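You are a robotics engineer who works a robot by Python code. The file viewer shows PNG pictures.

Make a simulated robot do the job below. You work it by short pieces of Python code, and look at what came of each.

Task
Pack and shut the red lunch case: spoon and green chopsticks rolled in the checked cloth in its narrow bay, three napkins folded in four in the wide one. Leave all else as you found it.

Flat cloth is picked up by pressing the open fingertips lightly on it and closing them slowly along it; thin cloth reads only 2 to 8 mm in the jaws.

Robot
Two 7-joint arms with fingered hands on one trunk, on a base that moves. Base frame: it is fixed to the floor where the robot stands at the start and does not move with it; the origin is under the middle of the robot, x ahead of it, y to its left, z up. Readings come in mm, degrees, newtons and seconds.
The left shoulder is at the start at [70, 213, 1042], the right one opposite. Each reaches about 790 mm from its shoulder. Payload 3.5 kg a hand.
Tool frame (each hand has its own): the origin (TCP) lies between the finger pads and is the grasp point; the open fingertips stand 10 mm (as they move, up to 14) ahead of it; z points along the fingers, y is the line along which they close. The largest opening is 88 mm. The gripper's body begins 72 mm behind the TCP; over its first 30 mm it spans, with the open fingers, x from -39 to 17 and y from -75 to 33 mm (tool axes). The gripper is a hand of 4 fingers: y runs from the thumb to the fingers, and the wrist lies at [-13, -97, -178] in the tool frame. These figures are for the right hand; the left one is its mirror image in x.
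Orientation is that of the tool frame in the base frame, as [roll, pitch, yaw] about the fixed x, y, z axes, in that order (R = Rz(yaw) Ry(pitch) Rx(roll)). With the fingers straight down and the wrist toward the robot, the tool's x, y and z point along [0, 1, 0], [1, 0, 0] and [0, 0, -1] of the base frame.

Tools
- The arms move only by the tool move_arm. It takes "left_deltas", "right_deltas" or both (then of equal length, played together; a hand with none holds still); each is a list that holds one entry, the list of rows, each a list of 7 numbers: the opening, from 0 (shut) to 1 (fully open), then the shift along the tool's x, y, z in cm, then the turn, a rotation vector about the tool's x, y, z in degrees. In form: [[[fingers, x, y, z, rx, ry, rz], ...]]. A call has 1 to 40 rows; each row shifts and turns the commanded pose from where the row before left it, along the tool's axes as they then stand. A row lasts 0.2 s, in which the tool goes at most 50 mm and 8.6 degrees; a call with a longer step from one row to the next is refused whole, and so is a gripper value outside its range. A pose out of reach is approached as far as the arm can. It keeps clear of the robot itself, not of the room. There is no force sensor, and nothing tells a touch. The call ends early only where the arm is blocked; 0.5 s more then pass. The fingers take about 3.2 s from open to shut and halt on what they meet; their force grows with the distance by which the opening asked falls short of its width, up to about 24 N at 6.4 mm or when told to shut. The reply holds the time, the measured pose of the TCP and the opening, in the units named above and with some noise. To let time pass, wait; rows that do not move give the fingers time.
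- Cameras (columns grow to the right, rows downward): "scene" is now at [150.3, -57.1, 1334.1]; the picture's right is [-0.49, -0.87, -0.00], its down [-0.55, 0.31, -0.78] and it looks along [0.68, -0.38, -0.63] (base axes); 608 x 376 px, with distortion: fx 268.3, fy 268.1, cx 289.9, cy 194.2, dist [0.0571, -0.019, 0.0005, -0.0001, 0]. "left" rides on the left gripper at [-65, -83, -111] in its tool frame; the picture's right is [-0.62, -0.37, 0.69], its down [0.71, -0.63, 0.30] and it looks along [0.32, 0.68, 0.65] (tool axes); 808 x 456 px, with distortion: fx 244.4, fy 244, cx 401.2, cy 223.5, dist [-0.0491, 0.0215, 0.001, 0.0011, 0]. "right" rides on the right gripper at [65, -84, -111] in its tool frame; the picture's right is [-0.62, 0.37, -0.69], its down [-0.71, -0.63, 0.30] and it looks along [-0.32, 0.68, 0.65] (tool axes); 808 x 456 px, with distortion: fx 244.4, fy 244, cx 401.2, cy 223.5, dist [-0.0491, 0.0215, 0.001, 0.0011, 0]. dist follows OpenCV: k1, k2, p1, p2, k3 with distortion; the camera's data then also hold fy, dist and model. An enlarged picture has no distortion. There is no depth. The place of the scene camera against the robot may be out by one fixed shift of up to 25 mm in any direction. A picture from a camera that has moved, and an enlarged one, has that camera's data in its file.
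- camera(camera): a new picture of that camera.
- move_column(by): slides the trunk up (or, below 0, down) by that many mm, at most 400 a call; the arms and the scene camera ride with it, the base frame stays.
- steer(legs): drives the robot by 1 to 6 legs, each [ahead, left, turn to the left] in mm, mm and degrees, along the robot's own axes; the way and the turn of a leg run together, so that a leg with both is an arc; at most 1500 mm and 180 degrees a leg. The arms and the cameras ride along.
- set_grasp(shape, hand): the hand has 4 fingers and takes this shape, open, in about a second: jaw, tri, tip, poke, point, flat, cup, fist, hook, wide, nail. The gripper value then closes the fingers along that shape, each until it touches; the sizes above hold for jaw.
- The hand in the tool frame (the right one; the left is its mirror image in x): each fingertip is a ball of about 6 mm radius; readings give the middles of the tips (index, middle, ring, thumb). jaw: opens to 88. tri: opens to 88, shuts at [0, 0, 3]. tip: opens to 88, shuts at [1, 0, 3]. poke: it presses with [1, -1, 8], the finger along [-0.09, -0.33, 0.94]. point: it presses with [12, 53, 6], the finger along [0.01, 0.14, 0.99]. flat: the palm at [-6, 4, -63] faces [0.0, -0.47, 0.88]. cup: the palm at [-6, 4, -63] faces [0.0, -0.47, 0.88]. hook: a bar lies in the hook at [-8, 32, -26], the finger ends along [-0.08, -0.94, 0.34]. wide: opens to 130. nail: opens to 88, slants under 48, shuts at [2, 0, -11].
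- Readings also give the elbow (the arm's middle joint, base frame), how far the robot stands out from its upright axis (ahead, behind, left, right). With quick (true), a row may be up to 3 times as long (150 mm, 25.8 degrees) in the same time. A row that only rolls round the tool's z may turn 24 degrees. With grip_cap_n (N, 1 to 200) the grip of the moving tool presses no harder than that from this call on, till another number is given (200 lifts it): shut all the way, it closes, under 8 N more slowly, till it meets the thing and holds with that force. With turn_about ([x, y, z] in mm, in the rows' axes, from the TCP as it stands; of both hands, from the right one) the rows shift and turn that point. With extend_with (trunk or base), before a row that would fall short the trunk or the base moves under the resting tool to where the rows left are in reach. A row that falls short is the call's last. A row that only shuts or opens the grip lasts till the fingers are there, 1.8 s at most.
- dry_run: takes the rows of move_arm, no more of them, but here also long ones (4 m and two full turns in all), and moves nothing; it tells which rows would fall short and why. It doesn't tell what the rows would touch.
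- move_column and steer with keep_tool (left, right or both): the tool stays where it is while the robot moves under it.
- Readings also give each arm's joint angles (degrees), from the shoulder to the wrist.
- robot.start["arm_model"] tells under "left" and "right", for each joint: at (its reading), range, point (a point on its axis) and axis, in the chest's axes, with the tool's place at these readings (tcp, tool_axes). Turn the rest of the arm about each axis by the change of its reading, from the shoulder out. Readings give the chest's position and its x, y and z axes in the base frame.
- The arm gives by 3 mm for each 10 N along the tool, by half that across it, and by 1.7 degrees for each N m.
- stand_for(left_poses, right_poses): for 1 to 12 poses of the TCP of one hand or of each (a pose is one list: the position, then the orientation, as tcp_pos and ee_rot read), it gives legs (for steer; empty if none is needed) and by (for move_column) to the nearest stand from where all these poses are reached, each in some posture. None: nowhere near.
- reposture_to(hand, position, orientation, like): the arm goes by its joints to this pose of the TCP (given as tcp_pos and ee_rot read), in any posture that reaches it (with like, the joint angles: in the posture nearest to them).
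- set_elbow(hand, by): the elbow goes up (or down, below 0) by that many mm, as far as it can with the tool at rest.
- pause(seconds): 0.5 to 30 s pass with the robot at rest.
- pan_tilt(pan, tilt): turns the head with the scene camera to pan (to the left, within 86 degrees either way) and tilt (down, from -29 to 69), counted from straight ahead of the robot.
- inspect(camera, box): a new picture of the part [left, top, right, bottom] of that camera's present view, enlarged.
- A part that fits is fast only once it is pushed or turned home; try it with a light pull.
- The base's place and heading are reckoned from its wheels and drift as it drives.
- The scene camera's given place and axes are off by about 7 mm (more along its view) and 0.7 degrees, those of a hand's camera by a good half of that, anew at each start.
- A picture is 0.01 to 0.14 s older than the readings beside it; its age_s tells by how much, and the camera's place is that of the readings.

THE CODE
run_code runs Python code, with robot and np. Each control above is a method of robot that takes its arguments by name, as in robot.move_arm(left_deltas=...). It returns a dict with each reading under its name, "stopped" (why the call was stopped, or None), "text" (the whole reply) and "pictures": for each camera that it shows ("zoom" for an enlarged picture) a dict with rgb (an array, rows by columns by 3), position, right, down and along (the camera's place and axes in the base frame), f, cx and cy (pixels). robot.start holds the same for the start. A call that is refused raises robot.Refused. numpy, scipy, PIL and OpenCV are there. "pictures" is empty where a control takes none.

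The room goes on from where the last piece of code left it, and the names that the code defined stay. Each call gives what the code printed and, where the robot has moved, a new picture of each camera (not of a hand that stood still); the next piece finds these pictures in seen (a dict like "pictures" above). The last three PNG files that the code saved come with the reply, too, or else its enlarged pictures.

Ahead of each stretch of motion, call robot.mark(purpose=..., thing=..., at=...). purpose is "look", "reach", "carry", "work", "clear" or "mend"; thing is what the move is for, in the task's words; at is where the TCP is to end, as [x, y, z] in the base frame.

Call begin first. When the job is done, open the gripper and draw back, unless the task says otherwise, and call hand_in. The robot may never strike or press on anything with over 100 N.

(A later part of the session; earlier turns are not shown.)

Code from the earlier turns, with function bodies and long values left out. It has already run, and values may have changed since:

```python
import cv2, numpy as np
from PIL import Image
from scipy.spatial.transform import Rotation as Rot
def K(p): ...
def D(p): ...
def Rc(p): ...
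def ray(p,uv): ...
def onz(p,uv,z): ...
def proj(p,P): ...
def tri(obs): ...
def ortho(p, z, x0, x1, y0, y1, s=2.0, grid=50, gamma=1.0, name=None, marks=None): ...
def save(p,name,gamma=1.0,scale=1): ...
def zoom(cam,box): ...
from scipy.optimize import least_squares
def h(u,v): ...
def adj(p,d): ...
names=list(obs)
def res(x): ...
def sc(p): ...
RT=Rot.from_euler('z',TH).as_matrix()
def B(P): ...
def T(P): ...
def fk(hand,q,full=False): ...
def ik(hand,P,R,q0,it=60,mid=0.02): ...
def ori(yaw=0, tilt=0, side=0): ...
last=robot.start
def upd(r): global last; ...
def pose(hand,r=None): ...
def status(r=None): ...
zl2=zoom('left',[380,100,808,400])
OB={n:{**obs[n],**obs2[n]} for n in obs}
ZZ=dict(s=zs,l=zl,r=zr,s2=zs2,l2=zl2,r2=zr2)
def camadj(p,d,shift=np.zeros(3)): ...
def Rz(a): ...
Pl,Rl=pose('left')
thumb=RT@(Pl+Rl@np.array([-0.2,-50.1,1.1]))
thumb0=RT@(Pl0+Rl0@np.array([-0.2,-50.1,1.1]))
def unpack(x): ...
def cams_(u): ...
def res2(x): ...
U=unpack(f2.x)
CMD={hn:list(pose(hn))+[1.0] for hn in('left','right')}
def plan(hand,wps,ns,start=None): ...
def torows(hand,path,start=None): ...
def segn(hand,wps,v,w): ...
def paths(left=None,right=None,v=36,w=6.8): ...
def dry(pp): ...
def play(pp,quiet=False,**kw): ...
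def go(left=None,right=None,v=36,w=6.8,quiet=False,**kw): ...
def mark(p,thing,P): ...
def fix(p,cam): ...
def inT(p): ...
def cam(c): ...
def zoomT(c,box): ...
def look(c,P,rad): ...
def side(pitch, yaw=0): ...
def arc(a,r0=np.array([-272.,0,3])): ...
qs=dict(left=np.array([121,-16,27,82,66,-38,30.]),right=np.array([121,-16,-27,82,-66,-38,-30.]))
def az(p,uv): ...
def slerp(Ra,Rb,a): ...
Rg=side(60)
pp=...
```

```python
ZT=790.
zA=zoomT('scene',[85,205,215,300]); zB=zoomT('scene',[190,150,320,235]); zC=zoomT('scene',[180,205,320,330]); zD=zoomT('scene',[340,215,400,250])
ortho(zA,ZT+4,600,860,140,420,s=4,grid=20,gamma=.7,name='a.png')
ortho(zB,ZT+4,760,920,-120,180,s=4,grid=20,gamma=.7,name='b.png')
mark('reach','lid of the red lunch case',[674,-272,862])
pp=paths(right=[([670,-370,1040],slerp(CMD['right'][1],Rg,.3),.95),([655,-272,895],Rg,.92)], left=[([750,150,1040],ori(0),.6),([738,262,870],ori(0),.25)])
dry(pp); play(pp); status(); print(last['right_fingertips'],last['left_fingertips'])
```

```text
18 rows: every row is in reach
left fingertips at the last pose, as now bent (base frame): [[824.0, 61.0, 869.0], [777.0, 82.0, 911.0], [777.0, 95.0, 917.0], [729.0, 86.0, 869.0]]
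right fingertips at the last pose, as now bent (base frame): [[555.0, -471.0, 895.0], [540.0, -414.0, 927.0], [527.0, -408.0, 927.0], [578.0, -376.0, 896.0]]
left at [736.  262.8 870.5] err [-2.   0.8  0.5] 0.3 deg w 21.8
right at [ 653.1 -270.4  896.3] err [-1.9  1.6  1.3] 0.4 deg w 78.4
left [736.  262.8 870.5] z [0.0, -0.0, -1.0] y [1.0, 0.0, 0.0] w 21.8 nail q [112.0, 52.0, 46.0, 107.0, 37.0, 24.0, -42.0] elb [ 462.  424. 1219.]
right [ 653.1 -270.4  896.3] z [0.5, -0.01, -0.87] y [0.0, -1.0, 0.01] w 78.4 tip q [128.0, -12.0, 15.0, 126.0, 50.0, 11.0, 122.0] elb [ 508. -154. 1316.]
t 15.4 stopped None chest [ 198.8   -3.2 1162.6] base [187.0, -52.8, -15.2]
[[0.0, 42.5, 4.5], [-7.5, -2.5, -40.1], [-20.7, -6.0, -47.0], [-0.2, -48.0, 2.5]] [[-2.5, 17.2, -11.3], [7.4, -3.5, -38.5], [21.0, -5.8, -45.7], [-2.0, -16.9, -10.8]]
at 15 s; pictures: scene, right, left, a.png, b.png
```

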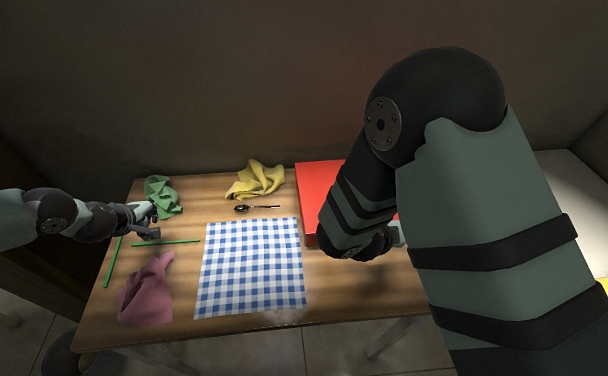

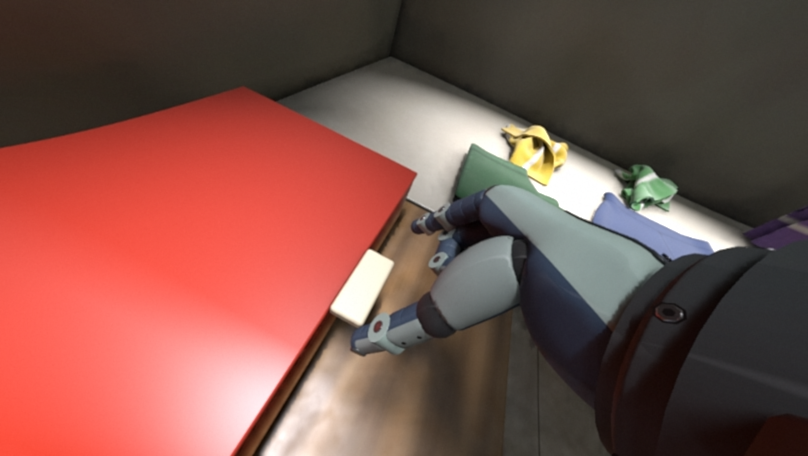

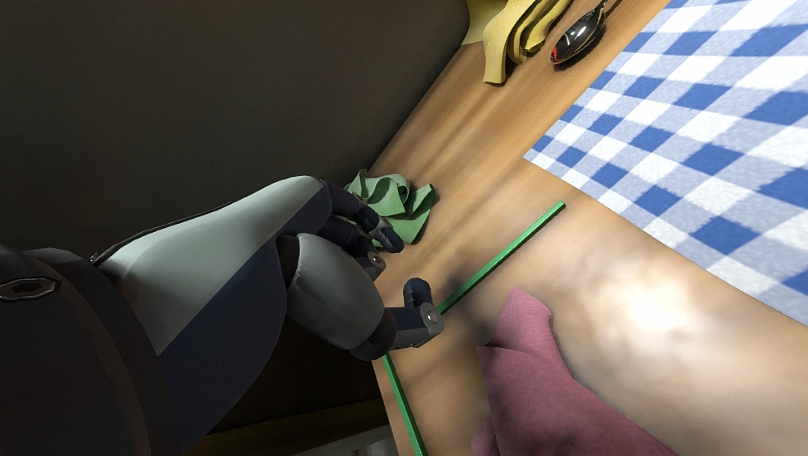

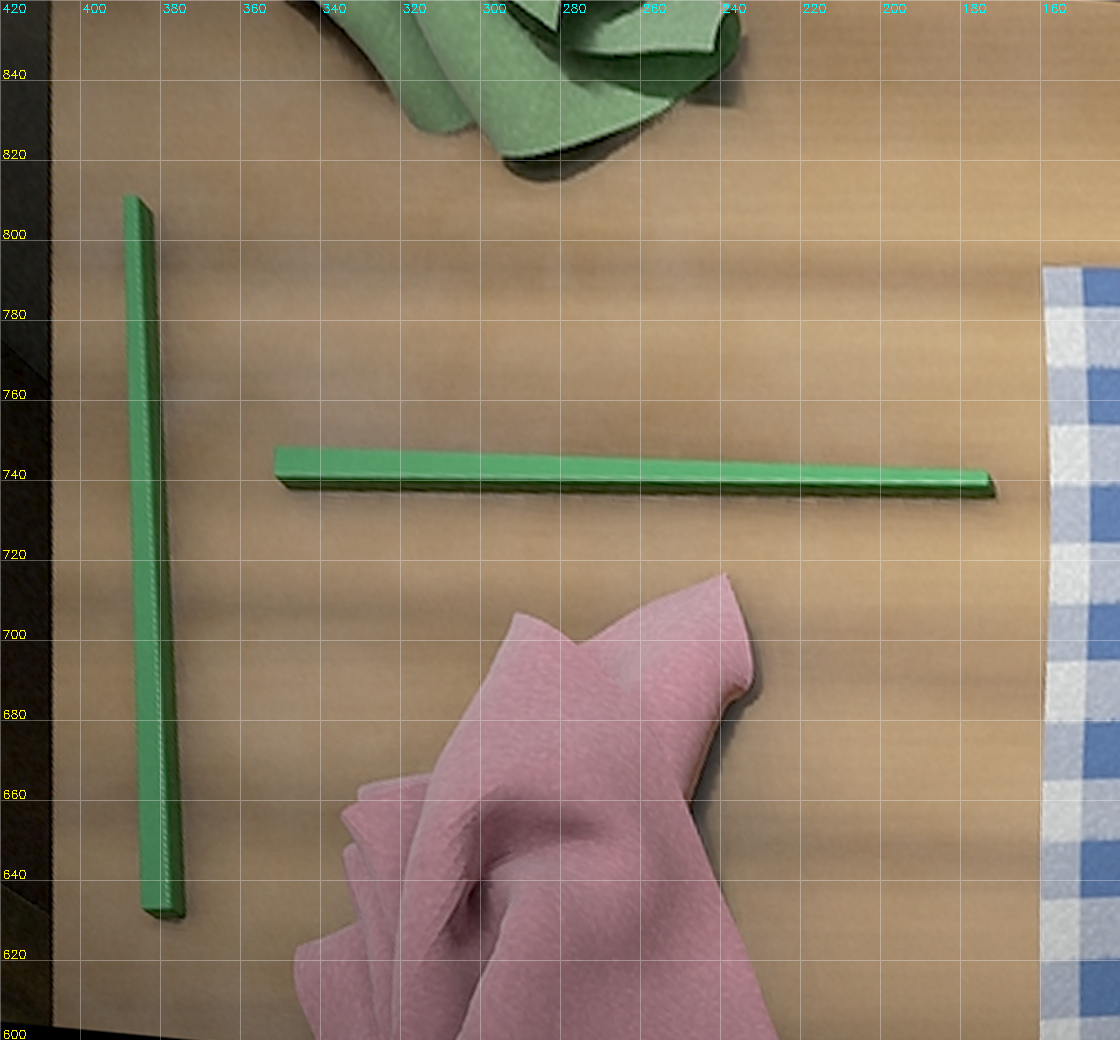

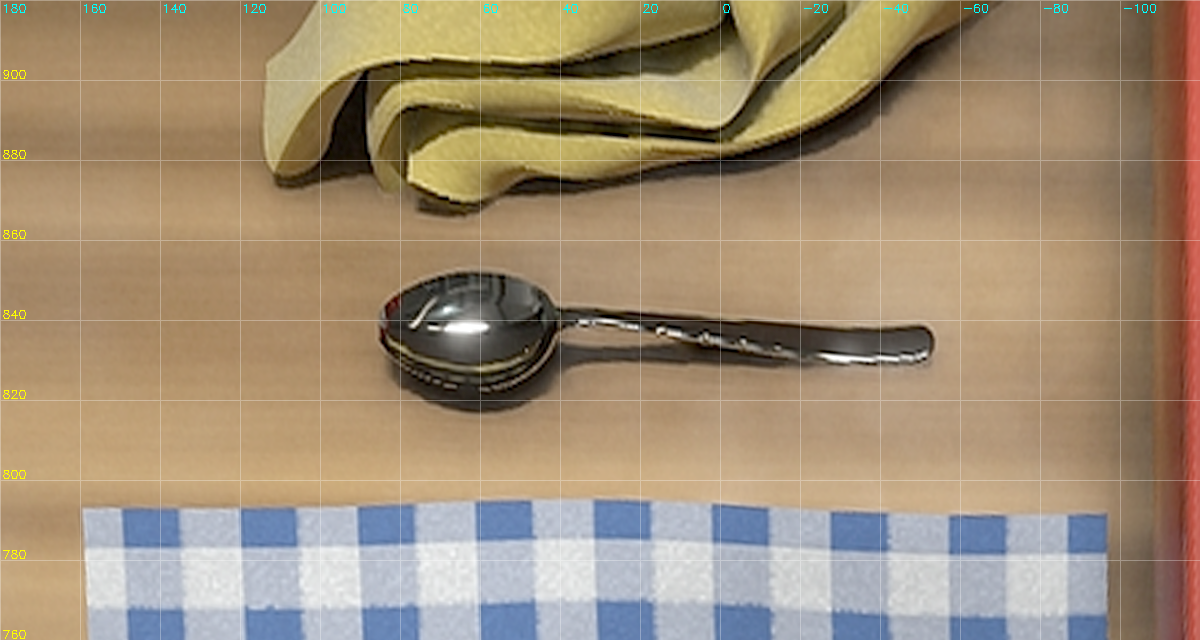

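```python
status()
def tips(hand):
    P,R=pose(hand); return np.array([P+R@np.array(t) for t in last[hand+'_fingertips']])
def draw(p,pts,name,gamma=.75,scale=2,rad=6):
    im=(255*(p['rgb']/255.)**gamma).astype(np.uint8); im=cv2.resize(im,None,fx=scale,fy=scale,interpolation=cv2.INTER_CUBIC)
    for X in pts:
        uv=(proj(p,X)[0]+.5)*scale-.5; d=np.dot(np.array(X)-p['position'],p['along'])
        if abs(uv).max()<5e3:
            c=tuple(int(round(a)) for a in uv); cv2.circle(im,c,2,(255,0,255),-1)
            if rad: cv2.circle(im,c,int(rad*p['f']/d*scale),(0,255,255),1)
    Image.fromarray(im).save(name)
zr3=zoomT('right',[290,160,480,370]); zl3=zoomT('left',[350,140,600,370])
tabp=[T(X) for n,X in zip(names,U['P']) if n[:3] in('tab','lid')]
draw(zr3,list(tips('right'))+tabp,'a.png'); draw(zl3,list(tips('left'))+[[739,172,792],[793,160,789]],'b.png')
```

```text
left [736.  262.8 870.5] z [0.0, -0.0, -1.0] y [1.0, 0.0, 0.0] w 21.8 nail q [112.0, 52.0, 46.0, 107.0, 37.0, 24.0, -42.0] elb [ 462.  424. 1219.]
right [ 653.1 -270.4  896.3] z [0.5, -0.01, -0.87] y [0.0, -1.0, 0.01] w 78.4 tip q [128.0, -12.0, 15.0, 126.0, 50.0, 11.0, 122.0] elb [ 508. -154. 1316.]
t 15.4 stopped None chest [ 198.8   -3.2 1162.6] base [187.0, -52.8, -15.2]
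at 15 s; pictures: a.png, b.png
```

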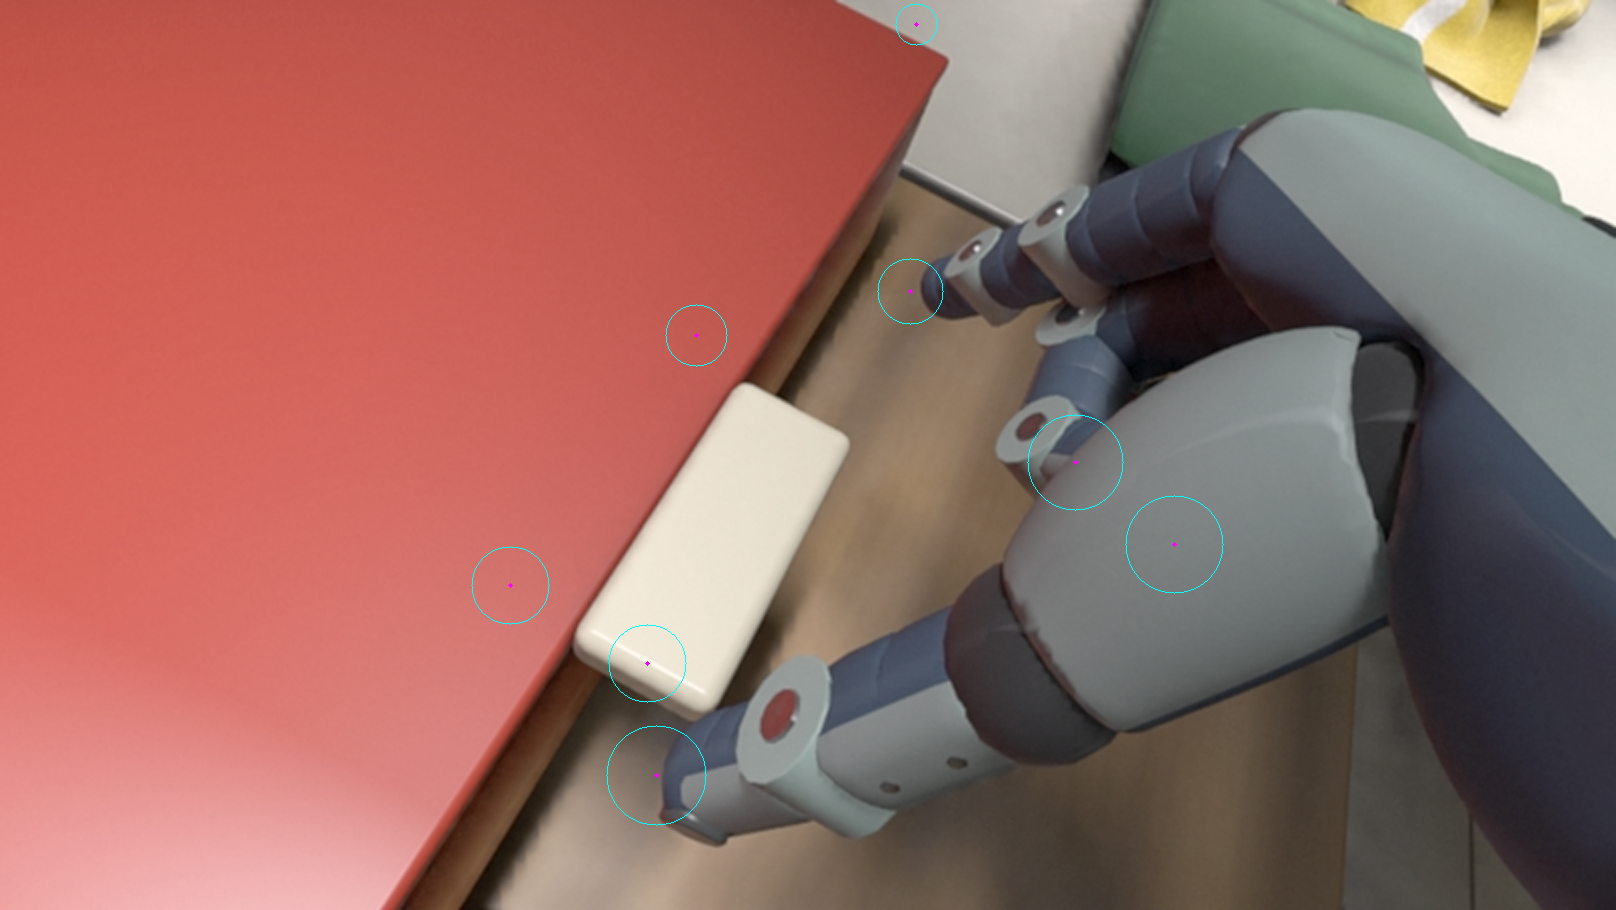

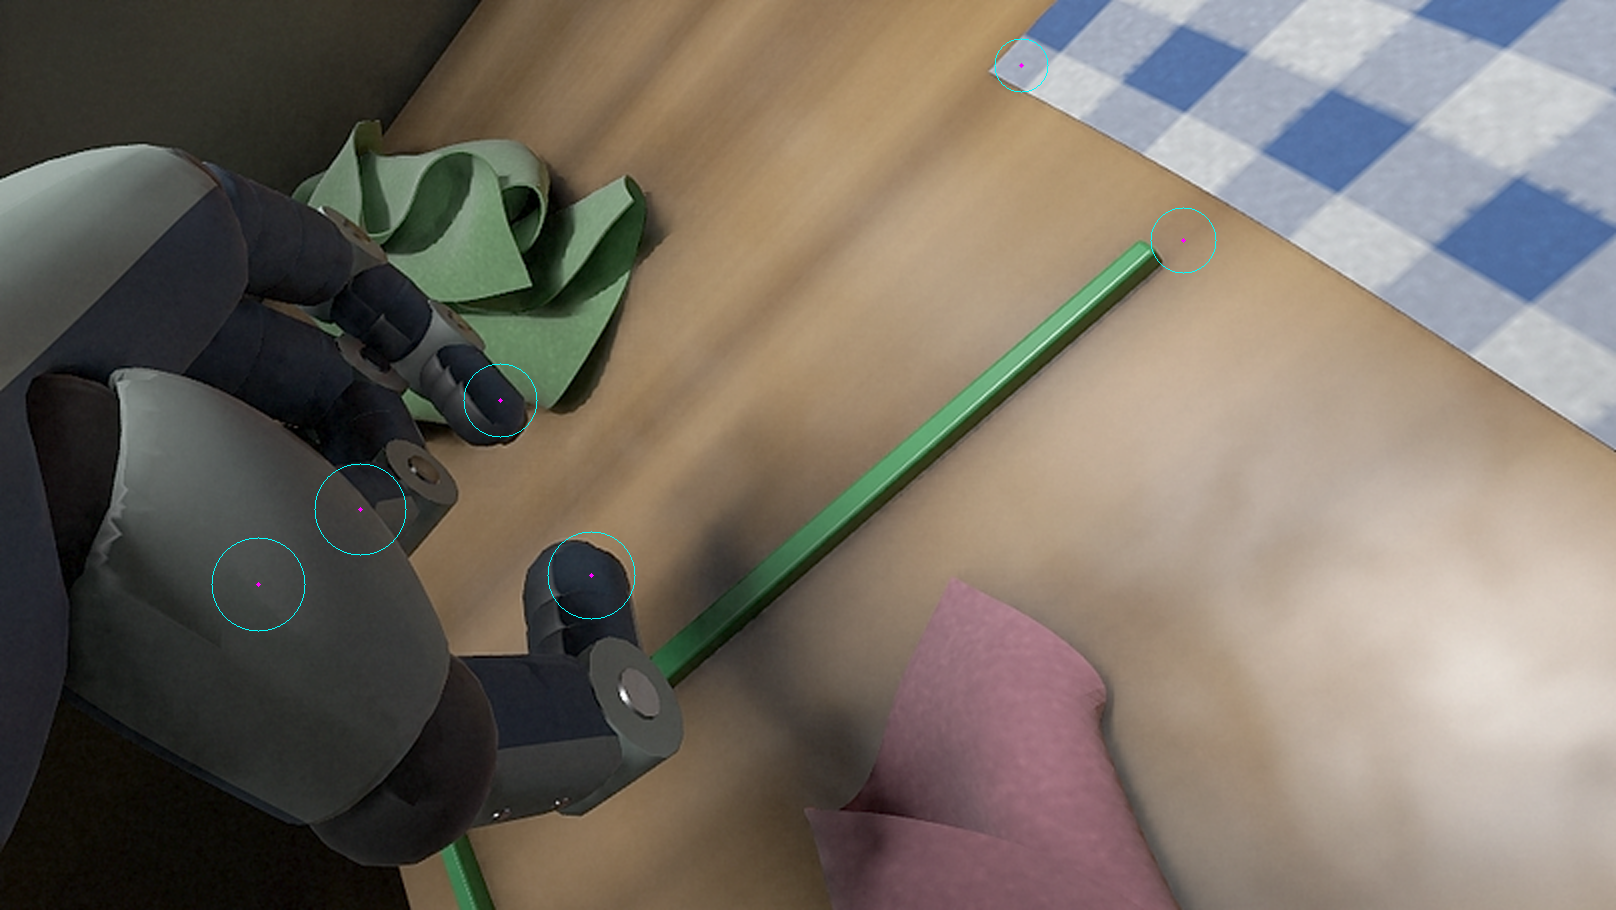

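```python
rawr3=zoom('right',[290,160,480,370]); rawl3=zoom('left',[350,140,600,370]); raws3=zoom('scene',[180,145,330,330])
save(raws3,'a.png',gamma=.8,scale=2)
tipR=[B(x) for x in tips('right')]; tipL=[B(x) for x in tips('left')]
tipobs=[('r3',tipR[0],h(953,287)),('r3',tipR[3],h(712,772)),('l3',tipL[0],h(492,410)),('l3',tipL[3],h(580,585))]
tip2=RT@(Pl+Rl@np.array([-0.2,-50.1,1.1])); idx2=RT@(Pl+Rl@np.array([-4.9,49.3,1.8]))
print(proj(zl2,[tip2,idx2])*2, proj(rawr3,[tipR[0],tipR[3]])*2, proj(rawl3,[tipL[0],tipL[3]])*2)
```

```text
[[516.1 744.9]
 [329.8 354.3]] [[919.3 286.4]
 [663.2 785.9]] [[477.8 407.2]
 [561.  577.2]]
at 15 s; pictures: a.png
```

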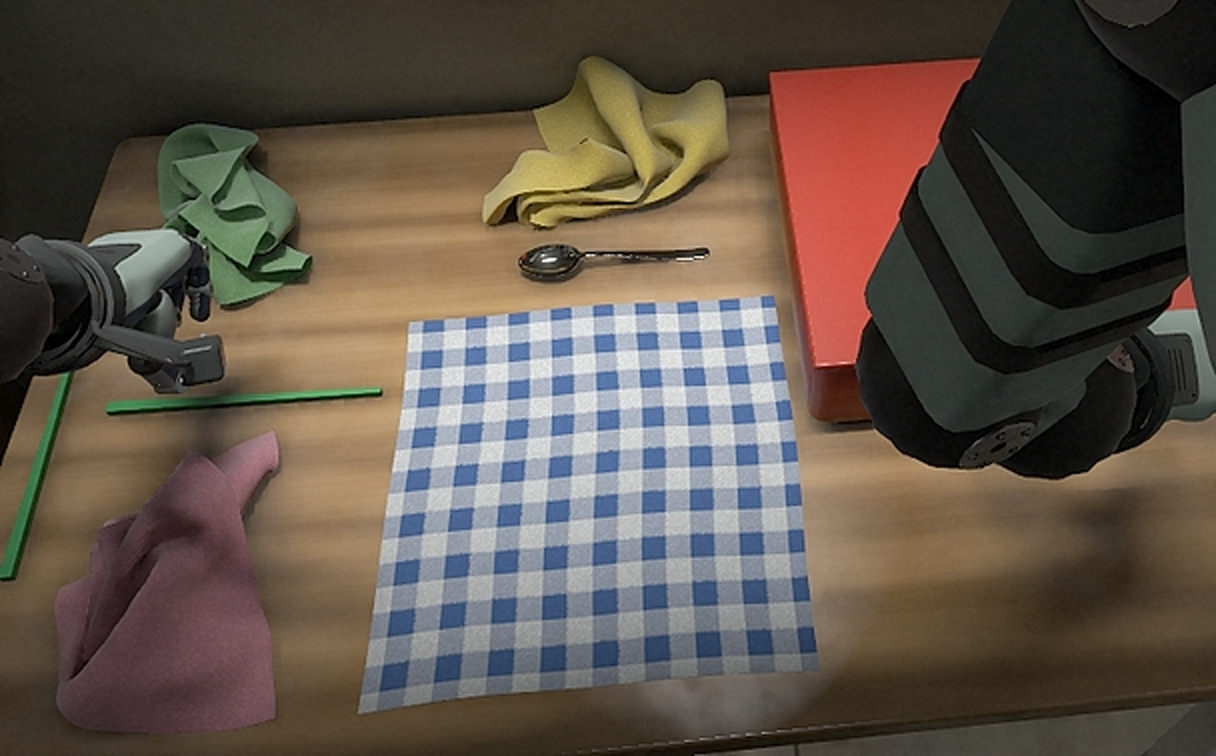

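```python
OB3=dict(
 nearR=dict(s3=h(819,669)), nearL=dict(s3=h(358,714)), farL=dict(s3=h(410,322),l3=h(989,71)), farR=dict(s3=h(774,295)),
 lidNL=dict(s3=h(814,365)), lidFL=dict(s3=h(769,72)), lidNR=dict(r3=h(949,61)), spoonEnd=dict(s3=h(709,252)),
 chop=dict(s3=h(382,391),l3=h(1149,247)), tabFR=dict(r3=h(744,381)), tabFL=dict(r3=h(579,622)), tabNL=dict(r3=h(715,695)))
OBA={n:{**OB[n],**OB3.get(n,{})} for n in OB}
ZA=dict(ZZ,s3=raws3,l3=rawl3,r3=rawr3)
Pr0,Rr0=pose('right',robot.start)
tipobs=[('r3',tipR[0],h(953,287)),('r3',tipR[3],h(712,772)),('l3',tipL[0],h(492,410)),('l3',tipL[3],h(580,585)),
        ('l2',tip2,h(556,792)),('l2',idx2,h(335,350)),('r',RT@(Pr0+Rr0@np.array([4.7,49.2,1.5])),h(1222,787))]
EK=['l','r','l2','r2','l3','r3']
def unpack(x):
    return dict(s=x[0:6],l=x[6:12],r=x[12:18],sh=x[18:21],odo=x[21:24],odo2=x[24:27],zt=x[27],zl=x[28],e=x[29:47].reshape(6,3),P=x[47:].reshape(-1,3))
def res3(x):
    u=unpack(x); out=[]; c={}
    for k,p in ZA.items():
        c[k]=camadj(p,u[k[0]],Rz(.3 if len(k)==1 else -15.2)@u['sh'] if k[0]=='s' else u['e'][EK.index(k)])
    for n,X in zip(names,u['P']):
        X2=Rz(u['odo2'][2])@X+np.r_[u['odo2'][:2],0]; X1=Rz(u['odo'][2])@X2+np.r_[u['odo'][:2],0]
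        for k,uv in OBA[n].items(): out+=list((proj(c[k],{'3':X,'2':X2}.get(k[-1],X1))[0]-uv)/((2.5 if k=='r3' else 1.2) if n[:3] in('tab','spo','cho') else .7))
        if n in('nearR','farL','farR','nearL'): out.append((X[2]-u['zt'])/.5)
        if n.startswith('lid'): out.append((X[2]-u['zl'])/.5)
    out+=list((proj(c['s2'],thumb+u['e'][2])[0]-h(559,175))/2)+list((proj(c['s'],thumb0+u['e'][0])[0]-h(279,385))/2)
    for k,X,uv in tipobs: out+=list((proj(c[k],X+u['e'][EK.index(k)])[0]-uv)/4)
    out+=list(u['s'][:3]/4.5)+list(u['s'][3:]/.45)+list(u['l'][:3]/3)+list(u['l'][3:]/.3)+list(u['r'][:3]/3)+list(u['r'][3:]/.3)+list(u['sh']/12)+list(u['odo']/[5,5,.6])+list(u['odo2']/[2,2,.15])+list(u['e'].ravel()/2.5)+list((u['e'][0]-u['e'][2])/.8)+list((u['e'][1]-u['e'][3])/.3)
    return np.array(out)
x0=np.r_[np.zeros(27),790,862,np.zeros(18),U['P'].ravel()]
f3=least_squares(res3,x0); U=unpack(f3.x); print(f3.cost)
for k in U:
    if k!='P': print(k,np.round(U[k],2).tolist())
print('e in T',[(k,T(e).round(1).tolist()) for k,e in zip(EK,U['e'])])
print(np.sqrt(np.diag(np.linalg.inv(f3.jac.T@f3.jac)))[:29])
for n,X in zip(names,U['P']): print(n,T(X))
print(res3(f3.x).round(1))
```

```text
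51.234863838362905
s [11.97, -2.65, -4.32, -0.35, -0.17, -0.14]
l [-2.17, 0.84, 9.83, 0.13, 0.02, 0.64]
r [-4.88, -1.15, -4.31, -0.25, -0.0, 0.0]
sh [0.49, -7.54, 0.26]
odo [-0.76, 2.44, -0.02]
odo2 [-0.62, -0.98, 0.06]
zt 783.15
zl 856.14
e [[-1.33, 1.92, -2.8], [0.4, -1.19, 0.81], [-1.29, 2.2, -3.14], [0.26, -1.2, 0.65], [-3.17, 0.14, -0.58], [5.67, 0.58, 5.05]]
e in T [('l', [-1.8, 1.5, -2.8]), ('r', [0.7, -1.1, 0.8]), ('l2', [-1.8, 1.8, -3.1]), ('r2', [0.6, -1.1, 0.6]), ('l3', [-3.1, -0.7, -0.6]), ('r3', [5.3, 2.0, 5.1])]
[2.8 3.3 3.  0.2 0.2 0.1 0.7 0.8 1.4 0.2 0.2 0.2 0.8 0.9 1.5 0.2 0.2 0.1 2.  2.8 4.4 0.9 1.1 0.1 0.7 1.  0.1 2.2 2. ]
nearR [536.1 -92.  783.2]
farL [798.5 162.6 783.2]
farR [794.9 -95.9 783.1]
nearL [538.1 166.1 783.1]
lidNL [ 690.8 -108.   855.7]
lidFL [ 948.5 -108.4  856.2]
lidNR [ 688.8 -433.5  856.4]
lidFR [ 945.6 -434.6  856.3]
spoonEnd [838.3 -51.5 783.6]
chop [742.4 174.9 785.9]
tabFL [ 688.  -241.7  860.7]
tabFR [ 687.4 -300.   859.7]
tabNL [ 663.5 -241.5  860.4]
[ 0.   0.8  0.1 -0.2  0.4 -0.3 -0.2 -0.1 -0.1 -0.   0.   0.2 -0.2  0.1  0.2 -0.6  0.5  0.   0.2 -0.6 -0.4 -0.1 -0.2  0.1 -0.6 -0.3  0.4  0.5  0.4
 -0.9  0.   0.3 -0.1  0.1  0.2 -0.4  0.3 -0.  -0.   0.4 -0.4 -0.   0.3 -0.2 -0.4 -0.3  0.5 -1.   0.3 -0.4  0.   0.3  0.9  1.  -0.8  0.1  0.1 -1.
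 -0.2 -0.7 -0.3  0.4 -0.9  0.  -0.   0.1  0.  -0.9  0.1 -0.1 -0.9  0.3 -1.   1.2 -0.2 -0.6  0.5  0.3  0.5  0.6  0.9 -1.   0.  -0.  -0.1  0.2 -0.
 -0.1  0.1 -0.3  0.5  0.3 -0.5 -0.1  0.4  0.4 -0.5 -0.   0.2 -0.3 -0.1 -0.2 -0.1 -0.3 -0.2 -0.4 -0.1 -0.1  0.2  0.3 -0.   0.1  0.3  0.3  0.6 -0.4
 -0.1  0.  -0.2  0.   0.2  0.4 -0.9  0.5  0.3  0.   0.4  0.  -0.6  0.2 -0.2 -0.1  0.5 -0.8  1.2  2.4  1.3 -1.5  2.1  0.5  1.2 -0.4 -0.1  0.7 -0.6
  0.8 -0.3 -0.9 -0.5 -0.5 -0.9  0.2  0.1  0.1 -0.2 -0.   0.6  0.9 -0.8 -2.3  0.2  0.3 -0.2  0.1  2.7 -0.6 -1.  -0.8 -0.4 -0.3 -0.7  0.3  3.3  0.4
  0.1  2.1 -1.6 -0.4 -1.4 -0.8 -0.   0.   0.  -0.6  0.  -0.2  0.5 -0.  -0.3 -0.5  0.4 -0.5  0.8 -1.1  0.2 -0.5  0.3 -0.5  0.9 -1.3  0.1 -0.5  0.3
 -1.3  0.1 -0.2  2.3  0.2  2.  -0.  -0.4  0.4  0.5  0.   0.5]
at 15 s; pictures: none, as the robot has not moved
```

```python
ZT=783.
def sync(*hs):
    for hn in hs or ('left','right'): CMD[hn][:2]=pose(hn)
sync()
TAB=np.array([669.5,-272.8,851.7])
Pg=TAB-Rg@np.array([0,-1.5,5.5])
mark('reach','tab of the lid',Pg)
go(right=[(Pg,Rg,.8,14)]); print(last['right_fingertips'],tips('right'))
z=zoomT('right',[290,160,480,400]); draw(z,list(tips('right')[[0,3]]),'a.png')
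z=look('left',TAB,60); draw(z,list(tips('right')[[0,3]]),'b.png')
```

```text
right at [ 667.3 -273.3  856.4] err [ 0.5  1.  -0.1] 0.4 deg w 73.7
[[0.2, 30.2, 6.1], [-7.3, -3.4, -43.0], [-21.3, -6.5, -49.0], [0.8, -36.5, 3.4]] [[ 670.6 -303.5  851.1]
 [ 639.3 -270.1  889.9]
 [ 624.2 -267.   888. ]
 [ 669.7 -236.8  854. ]]
Traceback (most recent call last):
  File "code21", line 11, in <module>
    z=look('left',TAB,60); draw(z,list(tips('right')[[0,3]]),'b.png')
  File "code10", line 82, in look
    lo=np.clip(uv.min(0),0,[W-20,H-20]); hi=np.clip(uv.max(0),lo+20,[W,H])
               ~~~~~~^^^
ValueError: zero-size array to reduction operation minimum which has no identity
at 17 s; pictures: scene, right, a.png
```

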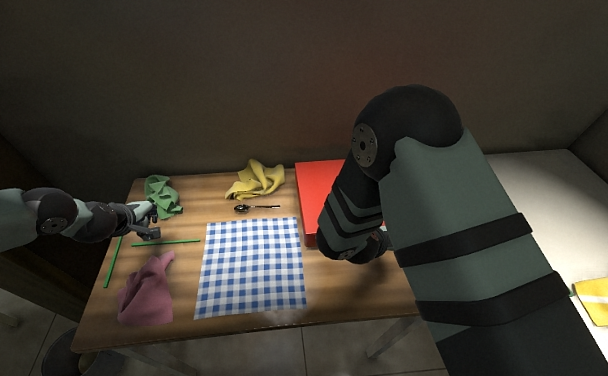

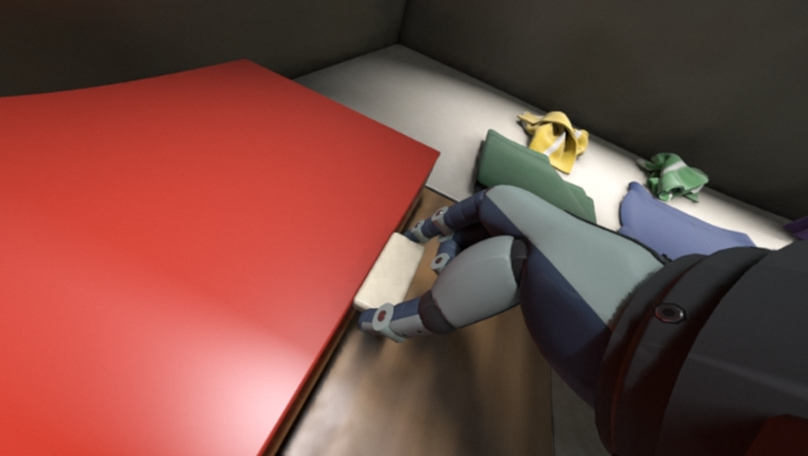

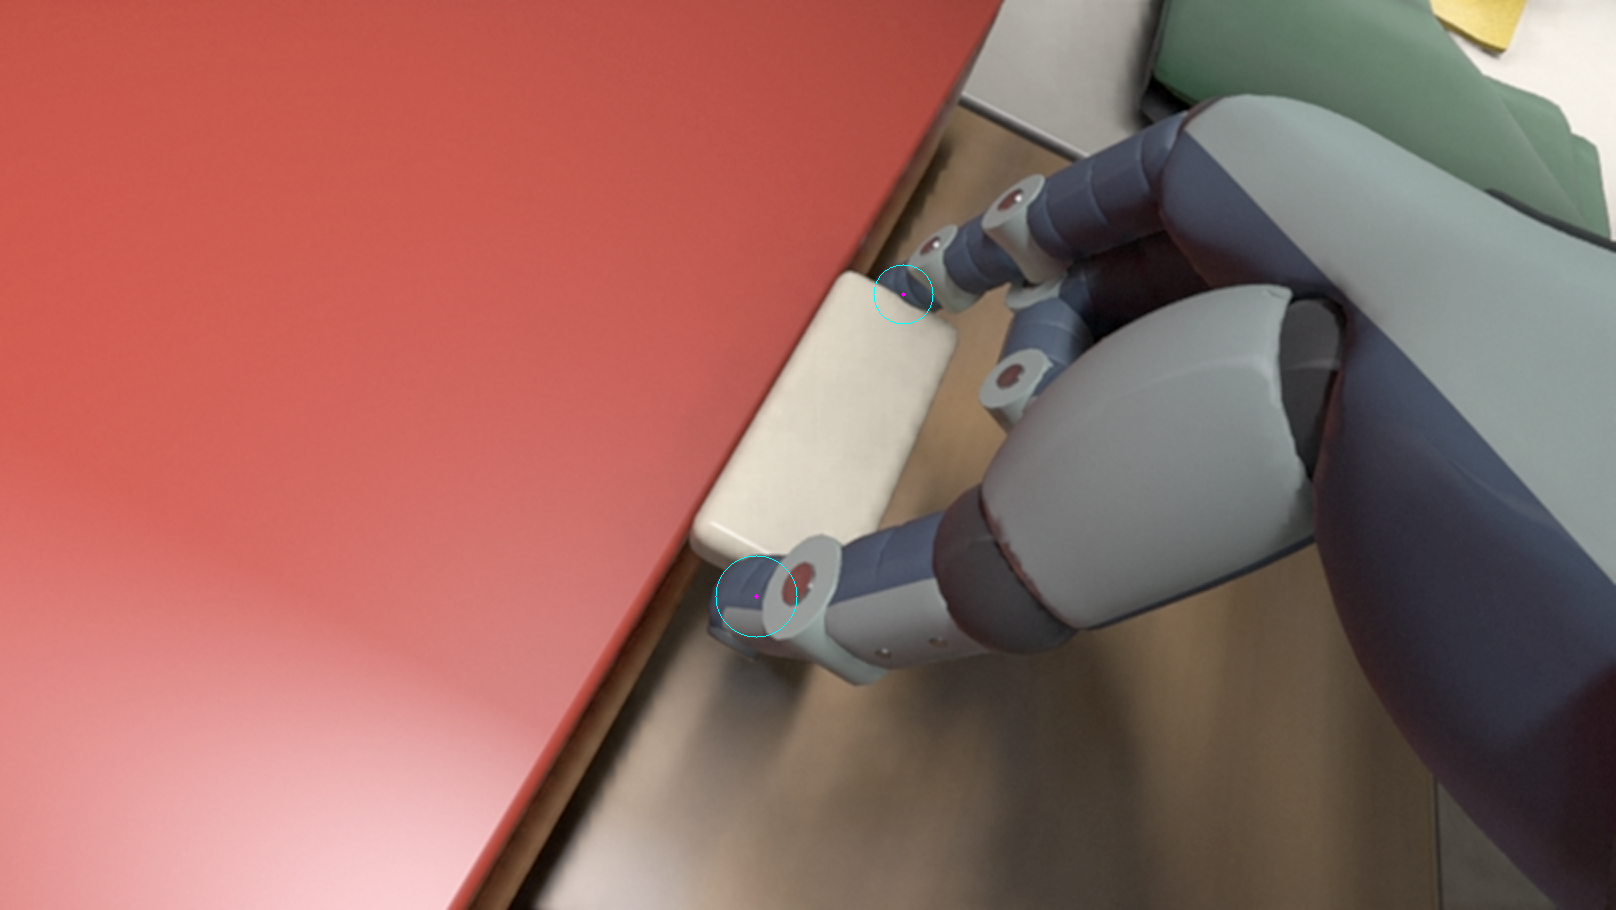

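```python
print(last['text'])
r=robot.camera(camera='right'); print(r.keys(), r['text'])
r=upd(robot.pause(seconds=.5)); print(r['right_fingertips'],r['right_gripper_width'],tips('right'))
z=zoomT('right',[320,180,460,370]); draw(z,list(tips('right')[[0,3]]),'a.png')
```

```text
time_s: 16.8
left_tcp_pos: [778.2, 73.4, 870.4]
left_ee_rot: [179.8, 0.2, 75.7]
left_gripper_width: 21.8
left_shape: nail
left_fingertips: [[-2.5, 17.2, -11.3], [7.4, -3.5, -38.5], [21.0, -5.8, -45.7], [-2.0, -16.9, -10.8]]
left_joint angles: [112.1, 52.1, 46.2, 107.3, 37.3, 23.8, -41.7]
left_elbow: [553.0, 297.1, 1219.2]
right_tcp_pos: [579.1, -429.7, 856.4]
right_ee_rot: [-179.7, -30.3, -14.4]
right_gripper_width: 73.7
right_shape: tip
right_fingertips: [[0.2, 30.2, 6.1], [-7.3, -3.4, -43.0], [-21.3, -6.5, -49.0], [0.8, -36.5, 3.4]]
right_joint angles: [119.1, -11.8, 12.1, 118.8, 49.6, 13.8, 121.5]
right_elbow: [473.0, -281.1, 1278.0]
right joints allow a turn about the tool's z of: [130.0, -70.0]
trunk travel left (down, up): [-726.0, 114.0]
robot x, y, heading: [187.0, -52.7, -15.2]
stands out: [590.0, 260.0, 510.0, 300.0]
chest position: [192.2, -51.7, 1162.6]
chest axes: [[0.9652, -0.2614, -0.0033], [0.2614, 0.9652, -0.0016], [0.0036, 0.0006, 1.0]]
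head pan, tilt: [-5.1, 50.1]
dict_keys(['stopped', 'text', 'taken', 'pictures']) taken
[[-0.2, 31.1, 5.3], [-7.0, -3.3, -46.3], [-20.5, -6.7, -52.1], [0.2, -36.8, 4.3]] 74.1 [[ 670.2 -303.8  851.6]
 [ 638.1 -269.9  893. ]
 [ 623.5 -266.5  891.2]
 [ 669.8 -235.9  853.3]]
at 17 s; pictures: scene, a.png
```

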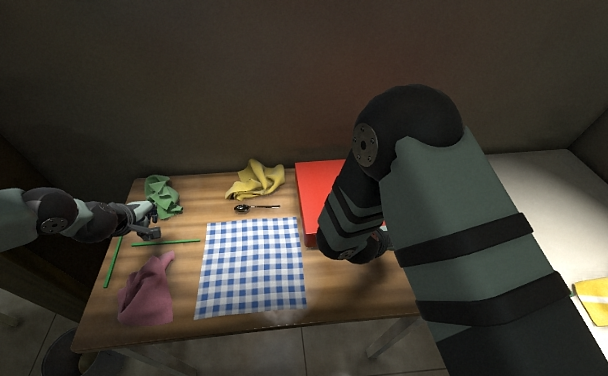

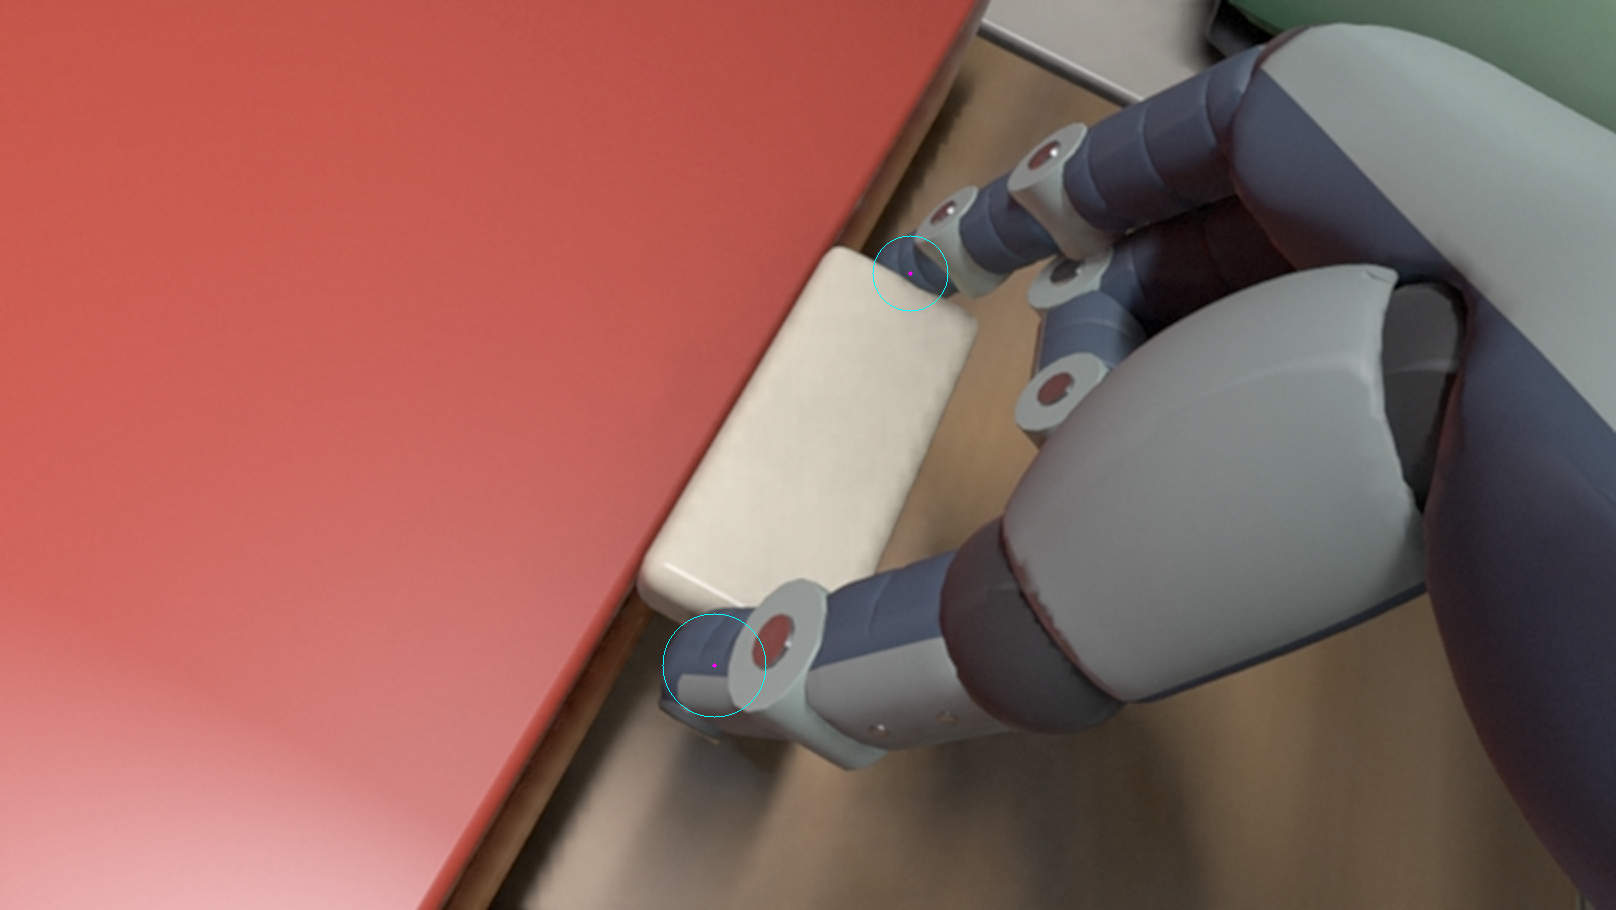

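```python
HG=np.array([942,-272.8,848.]); r0=TAB-HG
def lidpose(a):
    R=side(np.interp(a,[0,45,100],[60,38,14])); return arc(a,r0)-R@np.array([0,-1.5,5.5]),R
mark('work','lid of the red lunch case',lidpose(100)[0])
go(right=[(None,None,.72,None,1),(*lidpose(4),.72,10),(*lidpose(16),.72,22),(*lidpose(30),.72,26)],grip_cap_n=14)
print(last['right_fingertips'])
```

```text
right at [ 704.6 -274.6  990.8] err [ 0.7 -0.3 -0.6] 0.2 deg w 66.7
[[1.0, 31.8, 4.0], [-7.2, -2.1, -49.1], [-21.2, -3.8, -55.0], [0.8, -34.9, 3.0]]
at 20 s; pictures: scene, right
```

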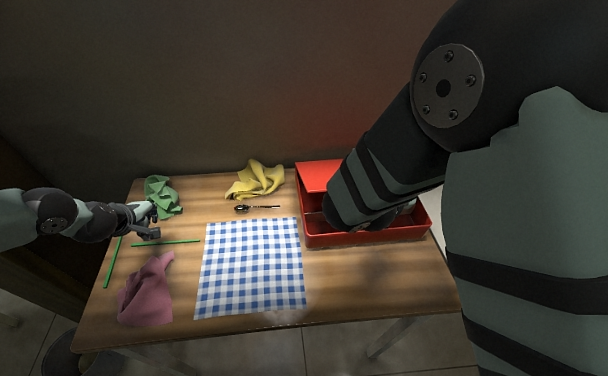

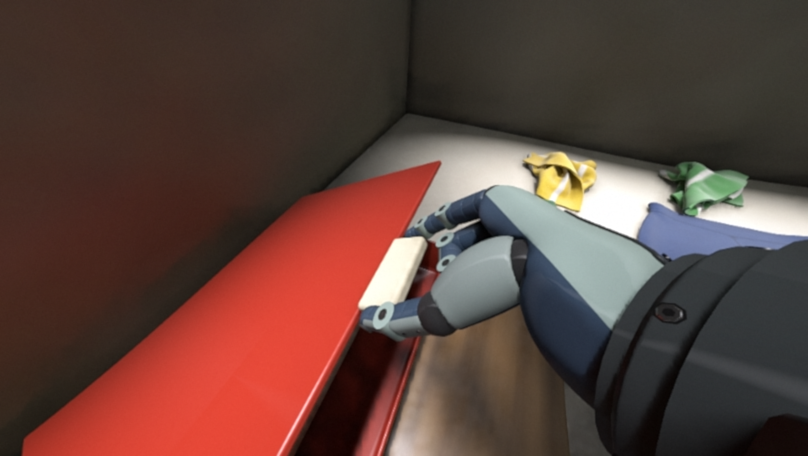

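```python
pp=paths(right=[(*lidpose(a),.72,30) for a in (46,62,78,90)]+[(*lidpose(97),.72,14)])
dry(pp); play(pp); status(); print(last['right_fingertips'])
z=zoomT('scene',[270,90,450,260]); save(z,'a.png',gamma=.7,scale=2)
```

```text
14 rows: every row is in reach
right fingertips at the last pose, as now bent (base frame): [[871.0, -540.0, 1120.0], [827.0, -494.0, 1127.0], [818.0, -489.0, 1115.0], [886.0, -475.0, 1121.0]]
right at [ 973.4 -273.5 1122.3] err [-0.2  0.8  2.8] 0.5 deg w 61.2
left [736.  263.1 870.4] z [0.0, -0.0, -1.0] y [1.0, 0.0, 0.0] w 21.8 nail q [112.0, 52.0, 46.0, 108.0, 37.0, 24.0, -42.0] elb [ 462.  425. 1219.]
right [ 973.4 -273.5 1122.3] z [0.97, 0.0, -0.26] y [0.0, -1.0, 0.0] w 61.2 tip q [116.0, -10.0, 3.0, 54.0, 46.0, 7.0, 104.0] elb [ 536. -167. 1263.]
t 22.9 stopped None chest [ 199.8   -2.1 1162.4] base [187.0, -52.8, -15.2]
[[-1.1, 37.1, 2.6], [-6.7, -4.0, -39.1], [-21.1, -6.2, -47.5], [1.2, -38.1, 2.1]]
at 23 s; pictures: scene, right, a.png
```

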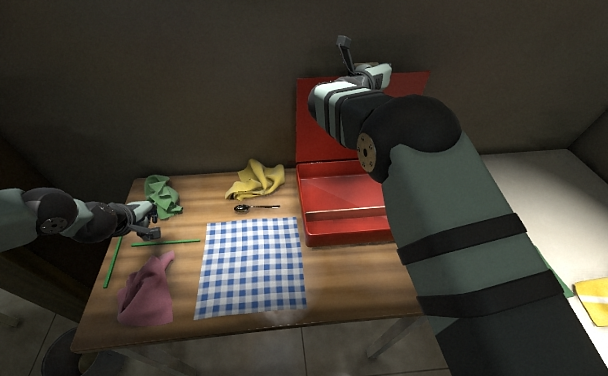

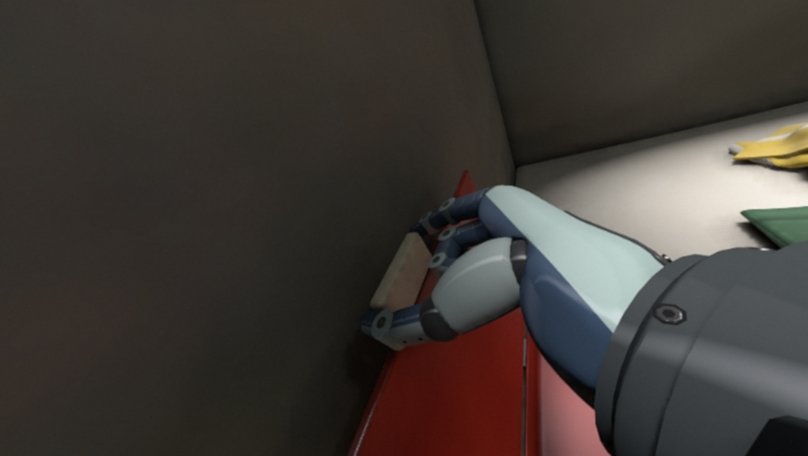

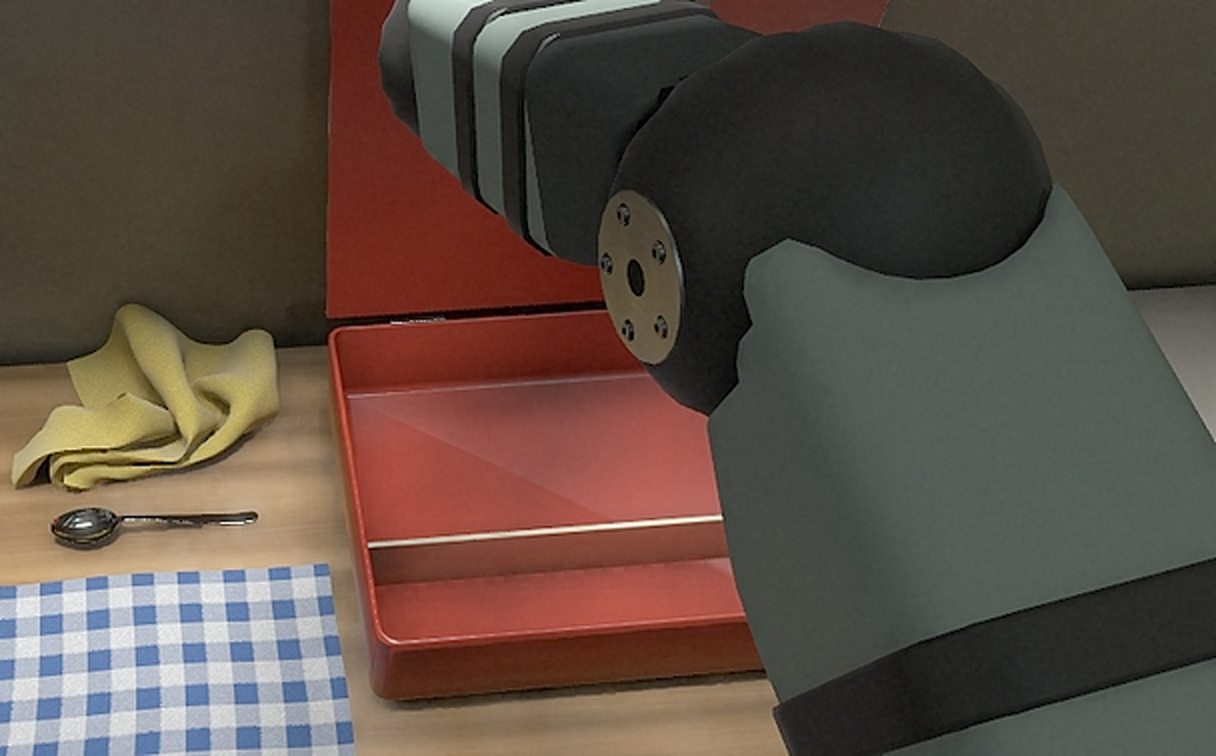

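```python
z=zoomT('right',[320,160,560,400]); draw(z,list(tips('right')[[0,3]]),'a.png',gamma=.55)
zs4=zoomT('scene',[280,55,450,130]); save(zs4,'b.png',gamma=.6,scale=2)
sT=cam('scene')
for a in (90,95,100,105):
    c=[np.array([947,v_,853])+Rot.from_euler('y',a,degrees=True).as_matrix()@np.array([-257,0,0]) for v_ in(-108,-434)]
    print(a,proj(zs4,c)*2)
```

```text
90 [[ 117.2  315.3]
 [1077.3  266.7]]
95 [[ 109.5  283.6]
 [1048.6  237.1]]
100 [[ 102.   259.2]
 [1019.2  214.5]]
105 [[ 95.  241.7]
 [989.7 198.7]]
at 23 s; pictures: a.png, b.png
```

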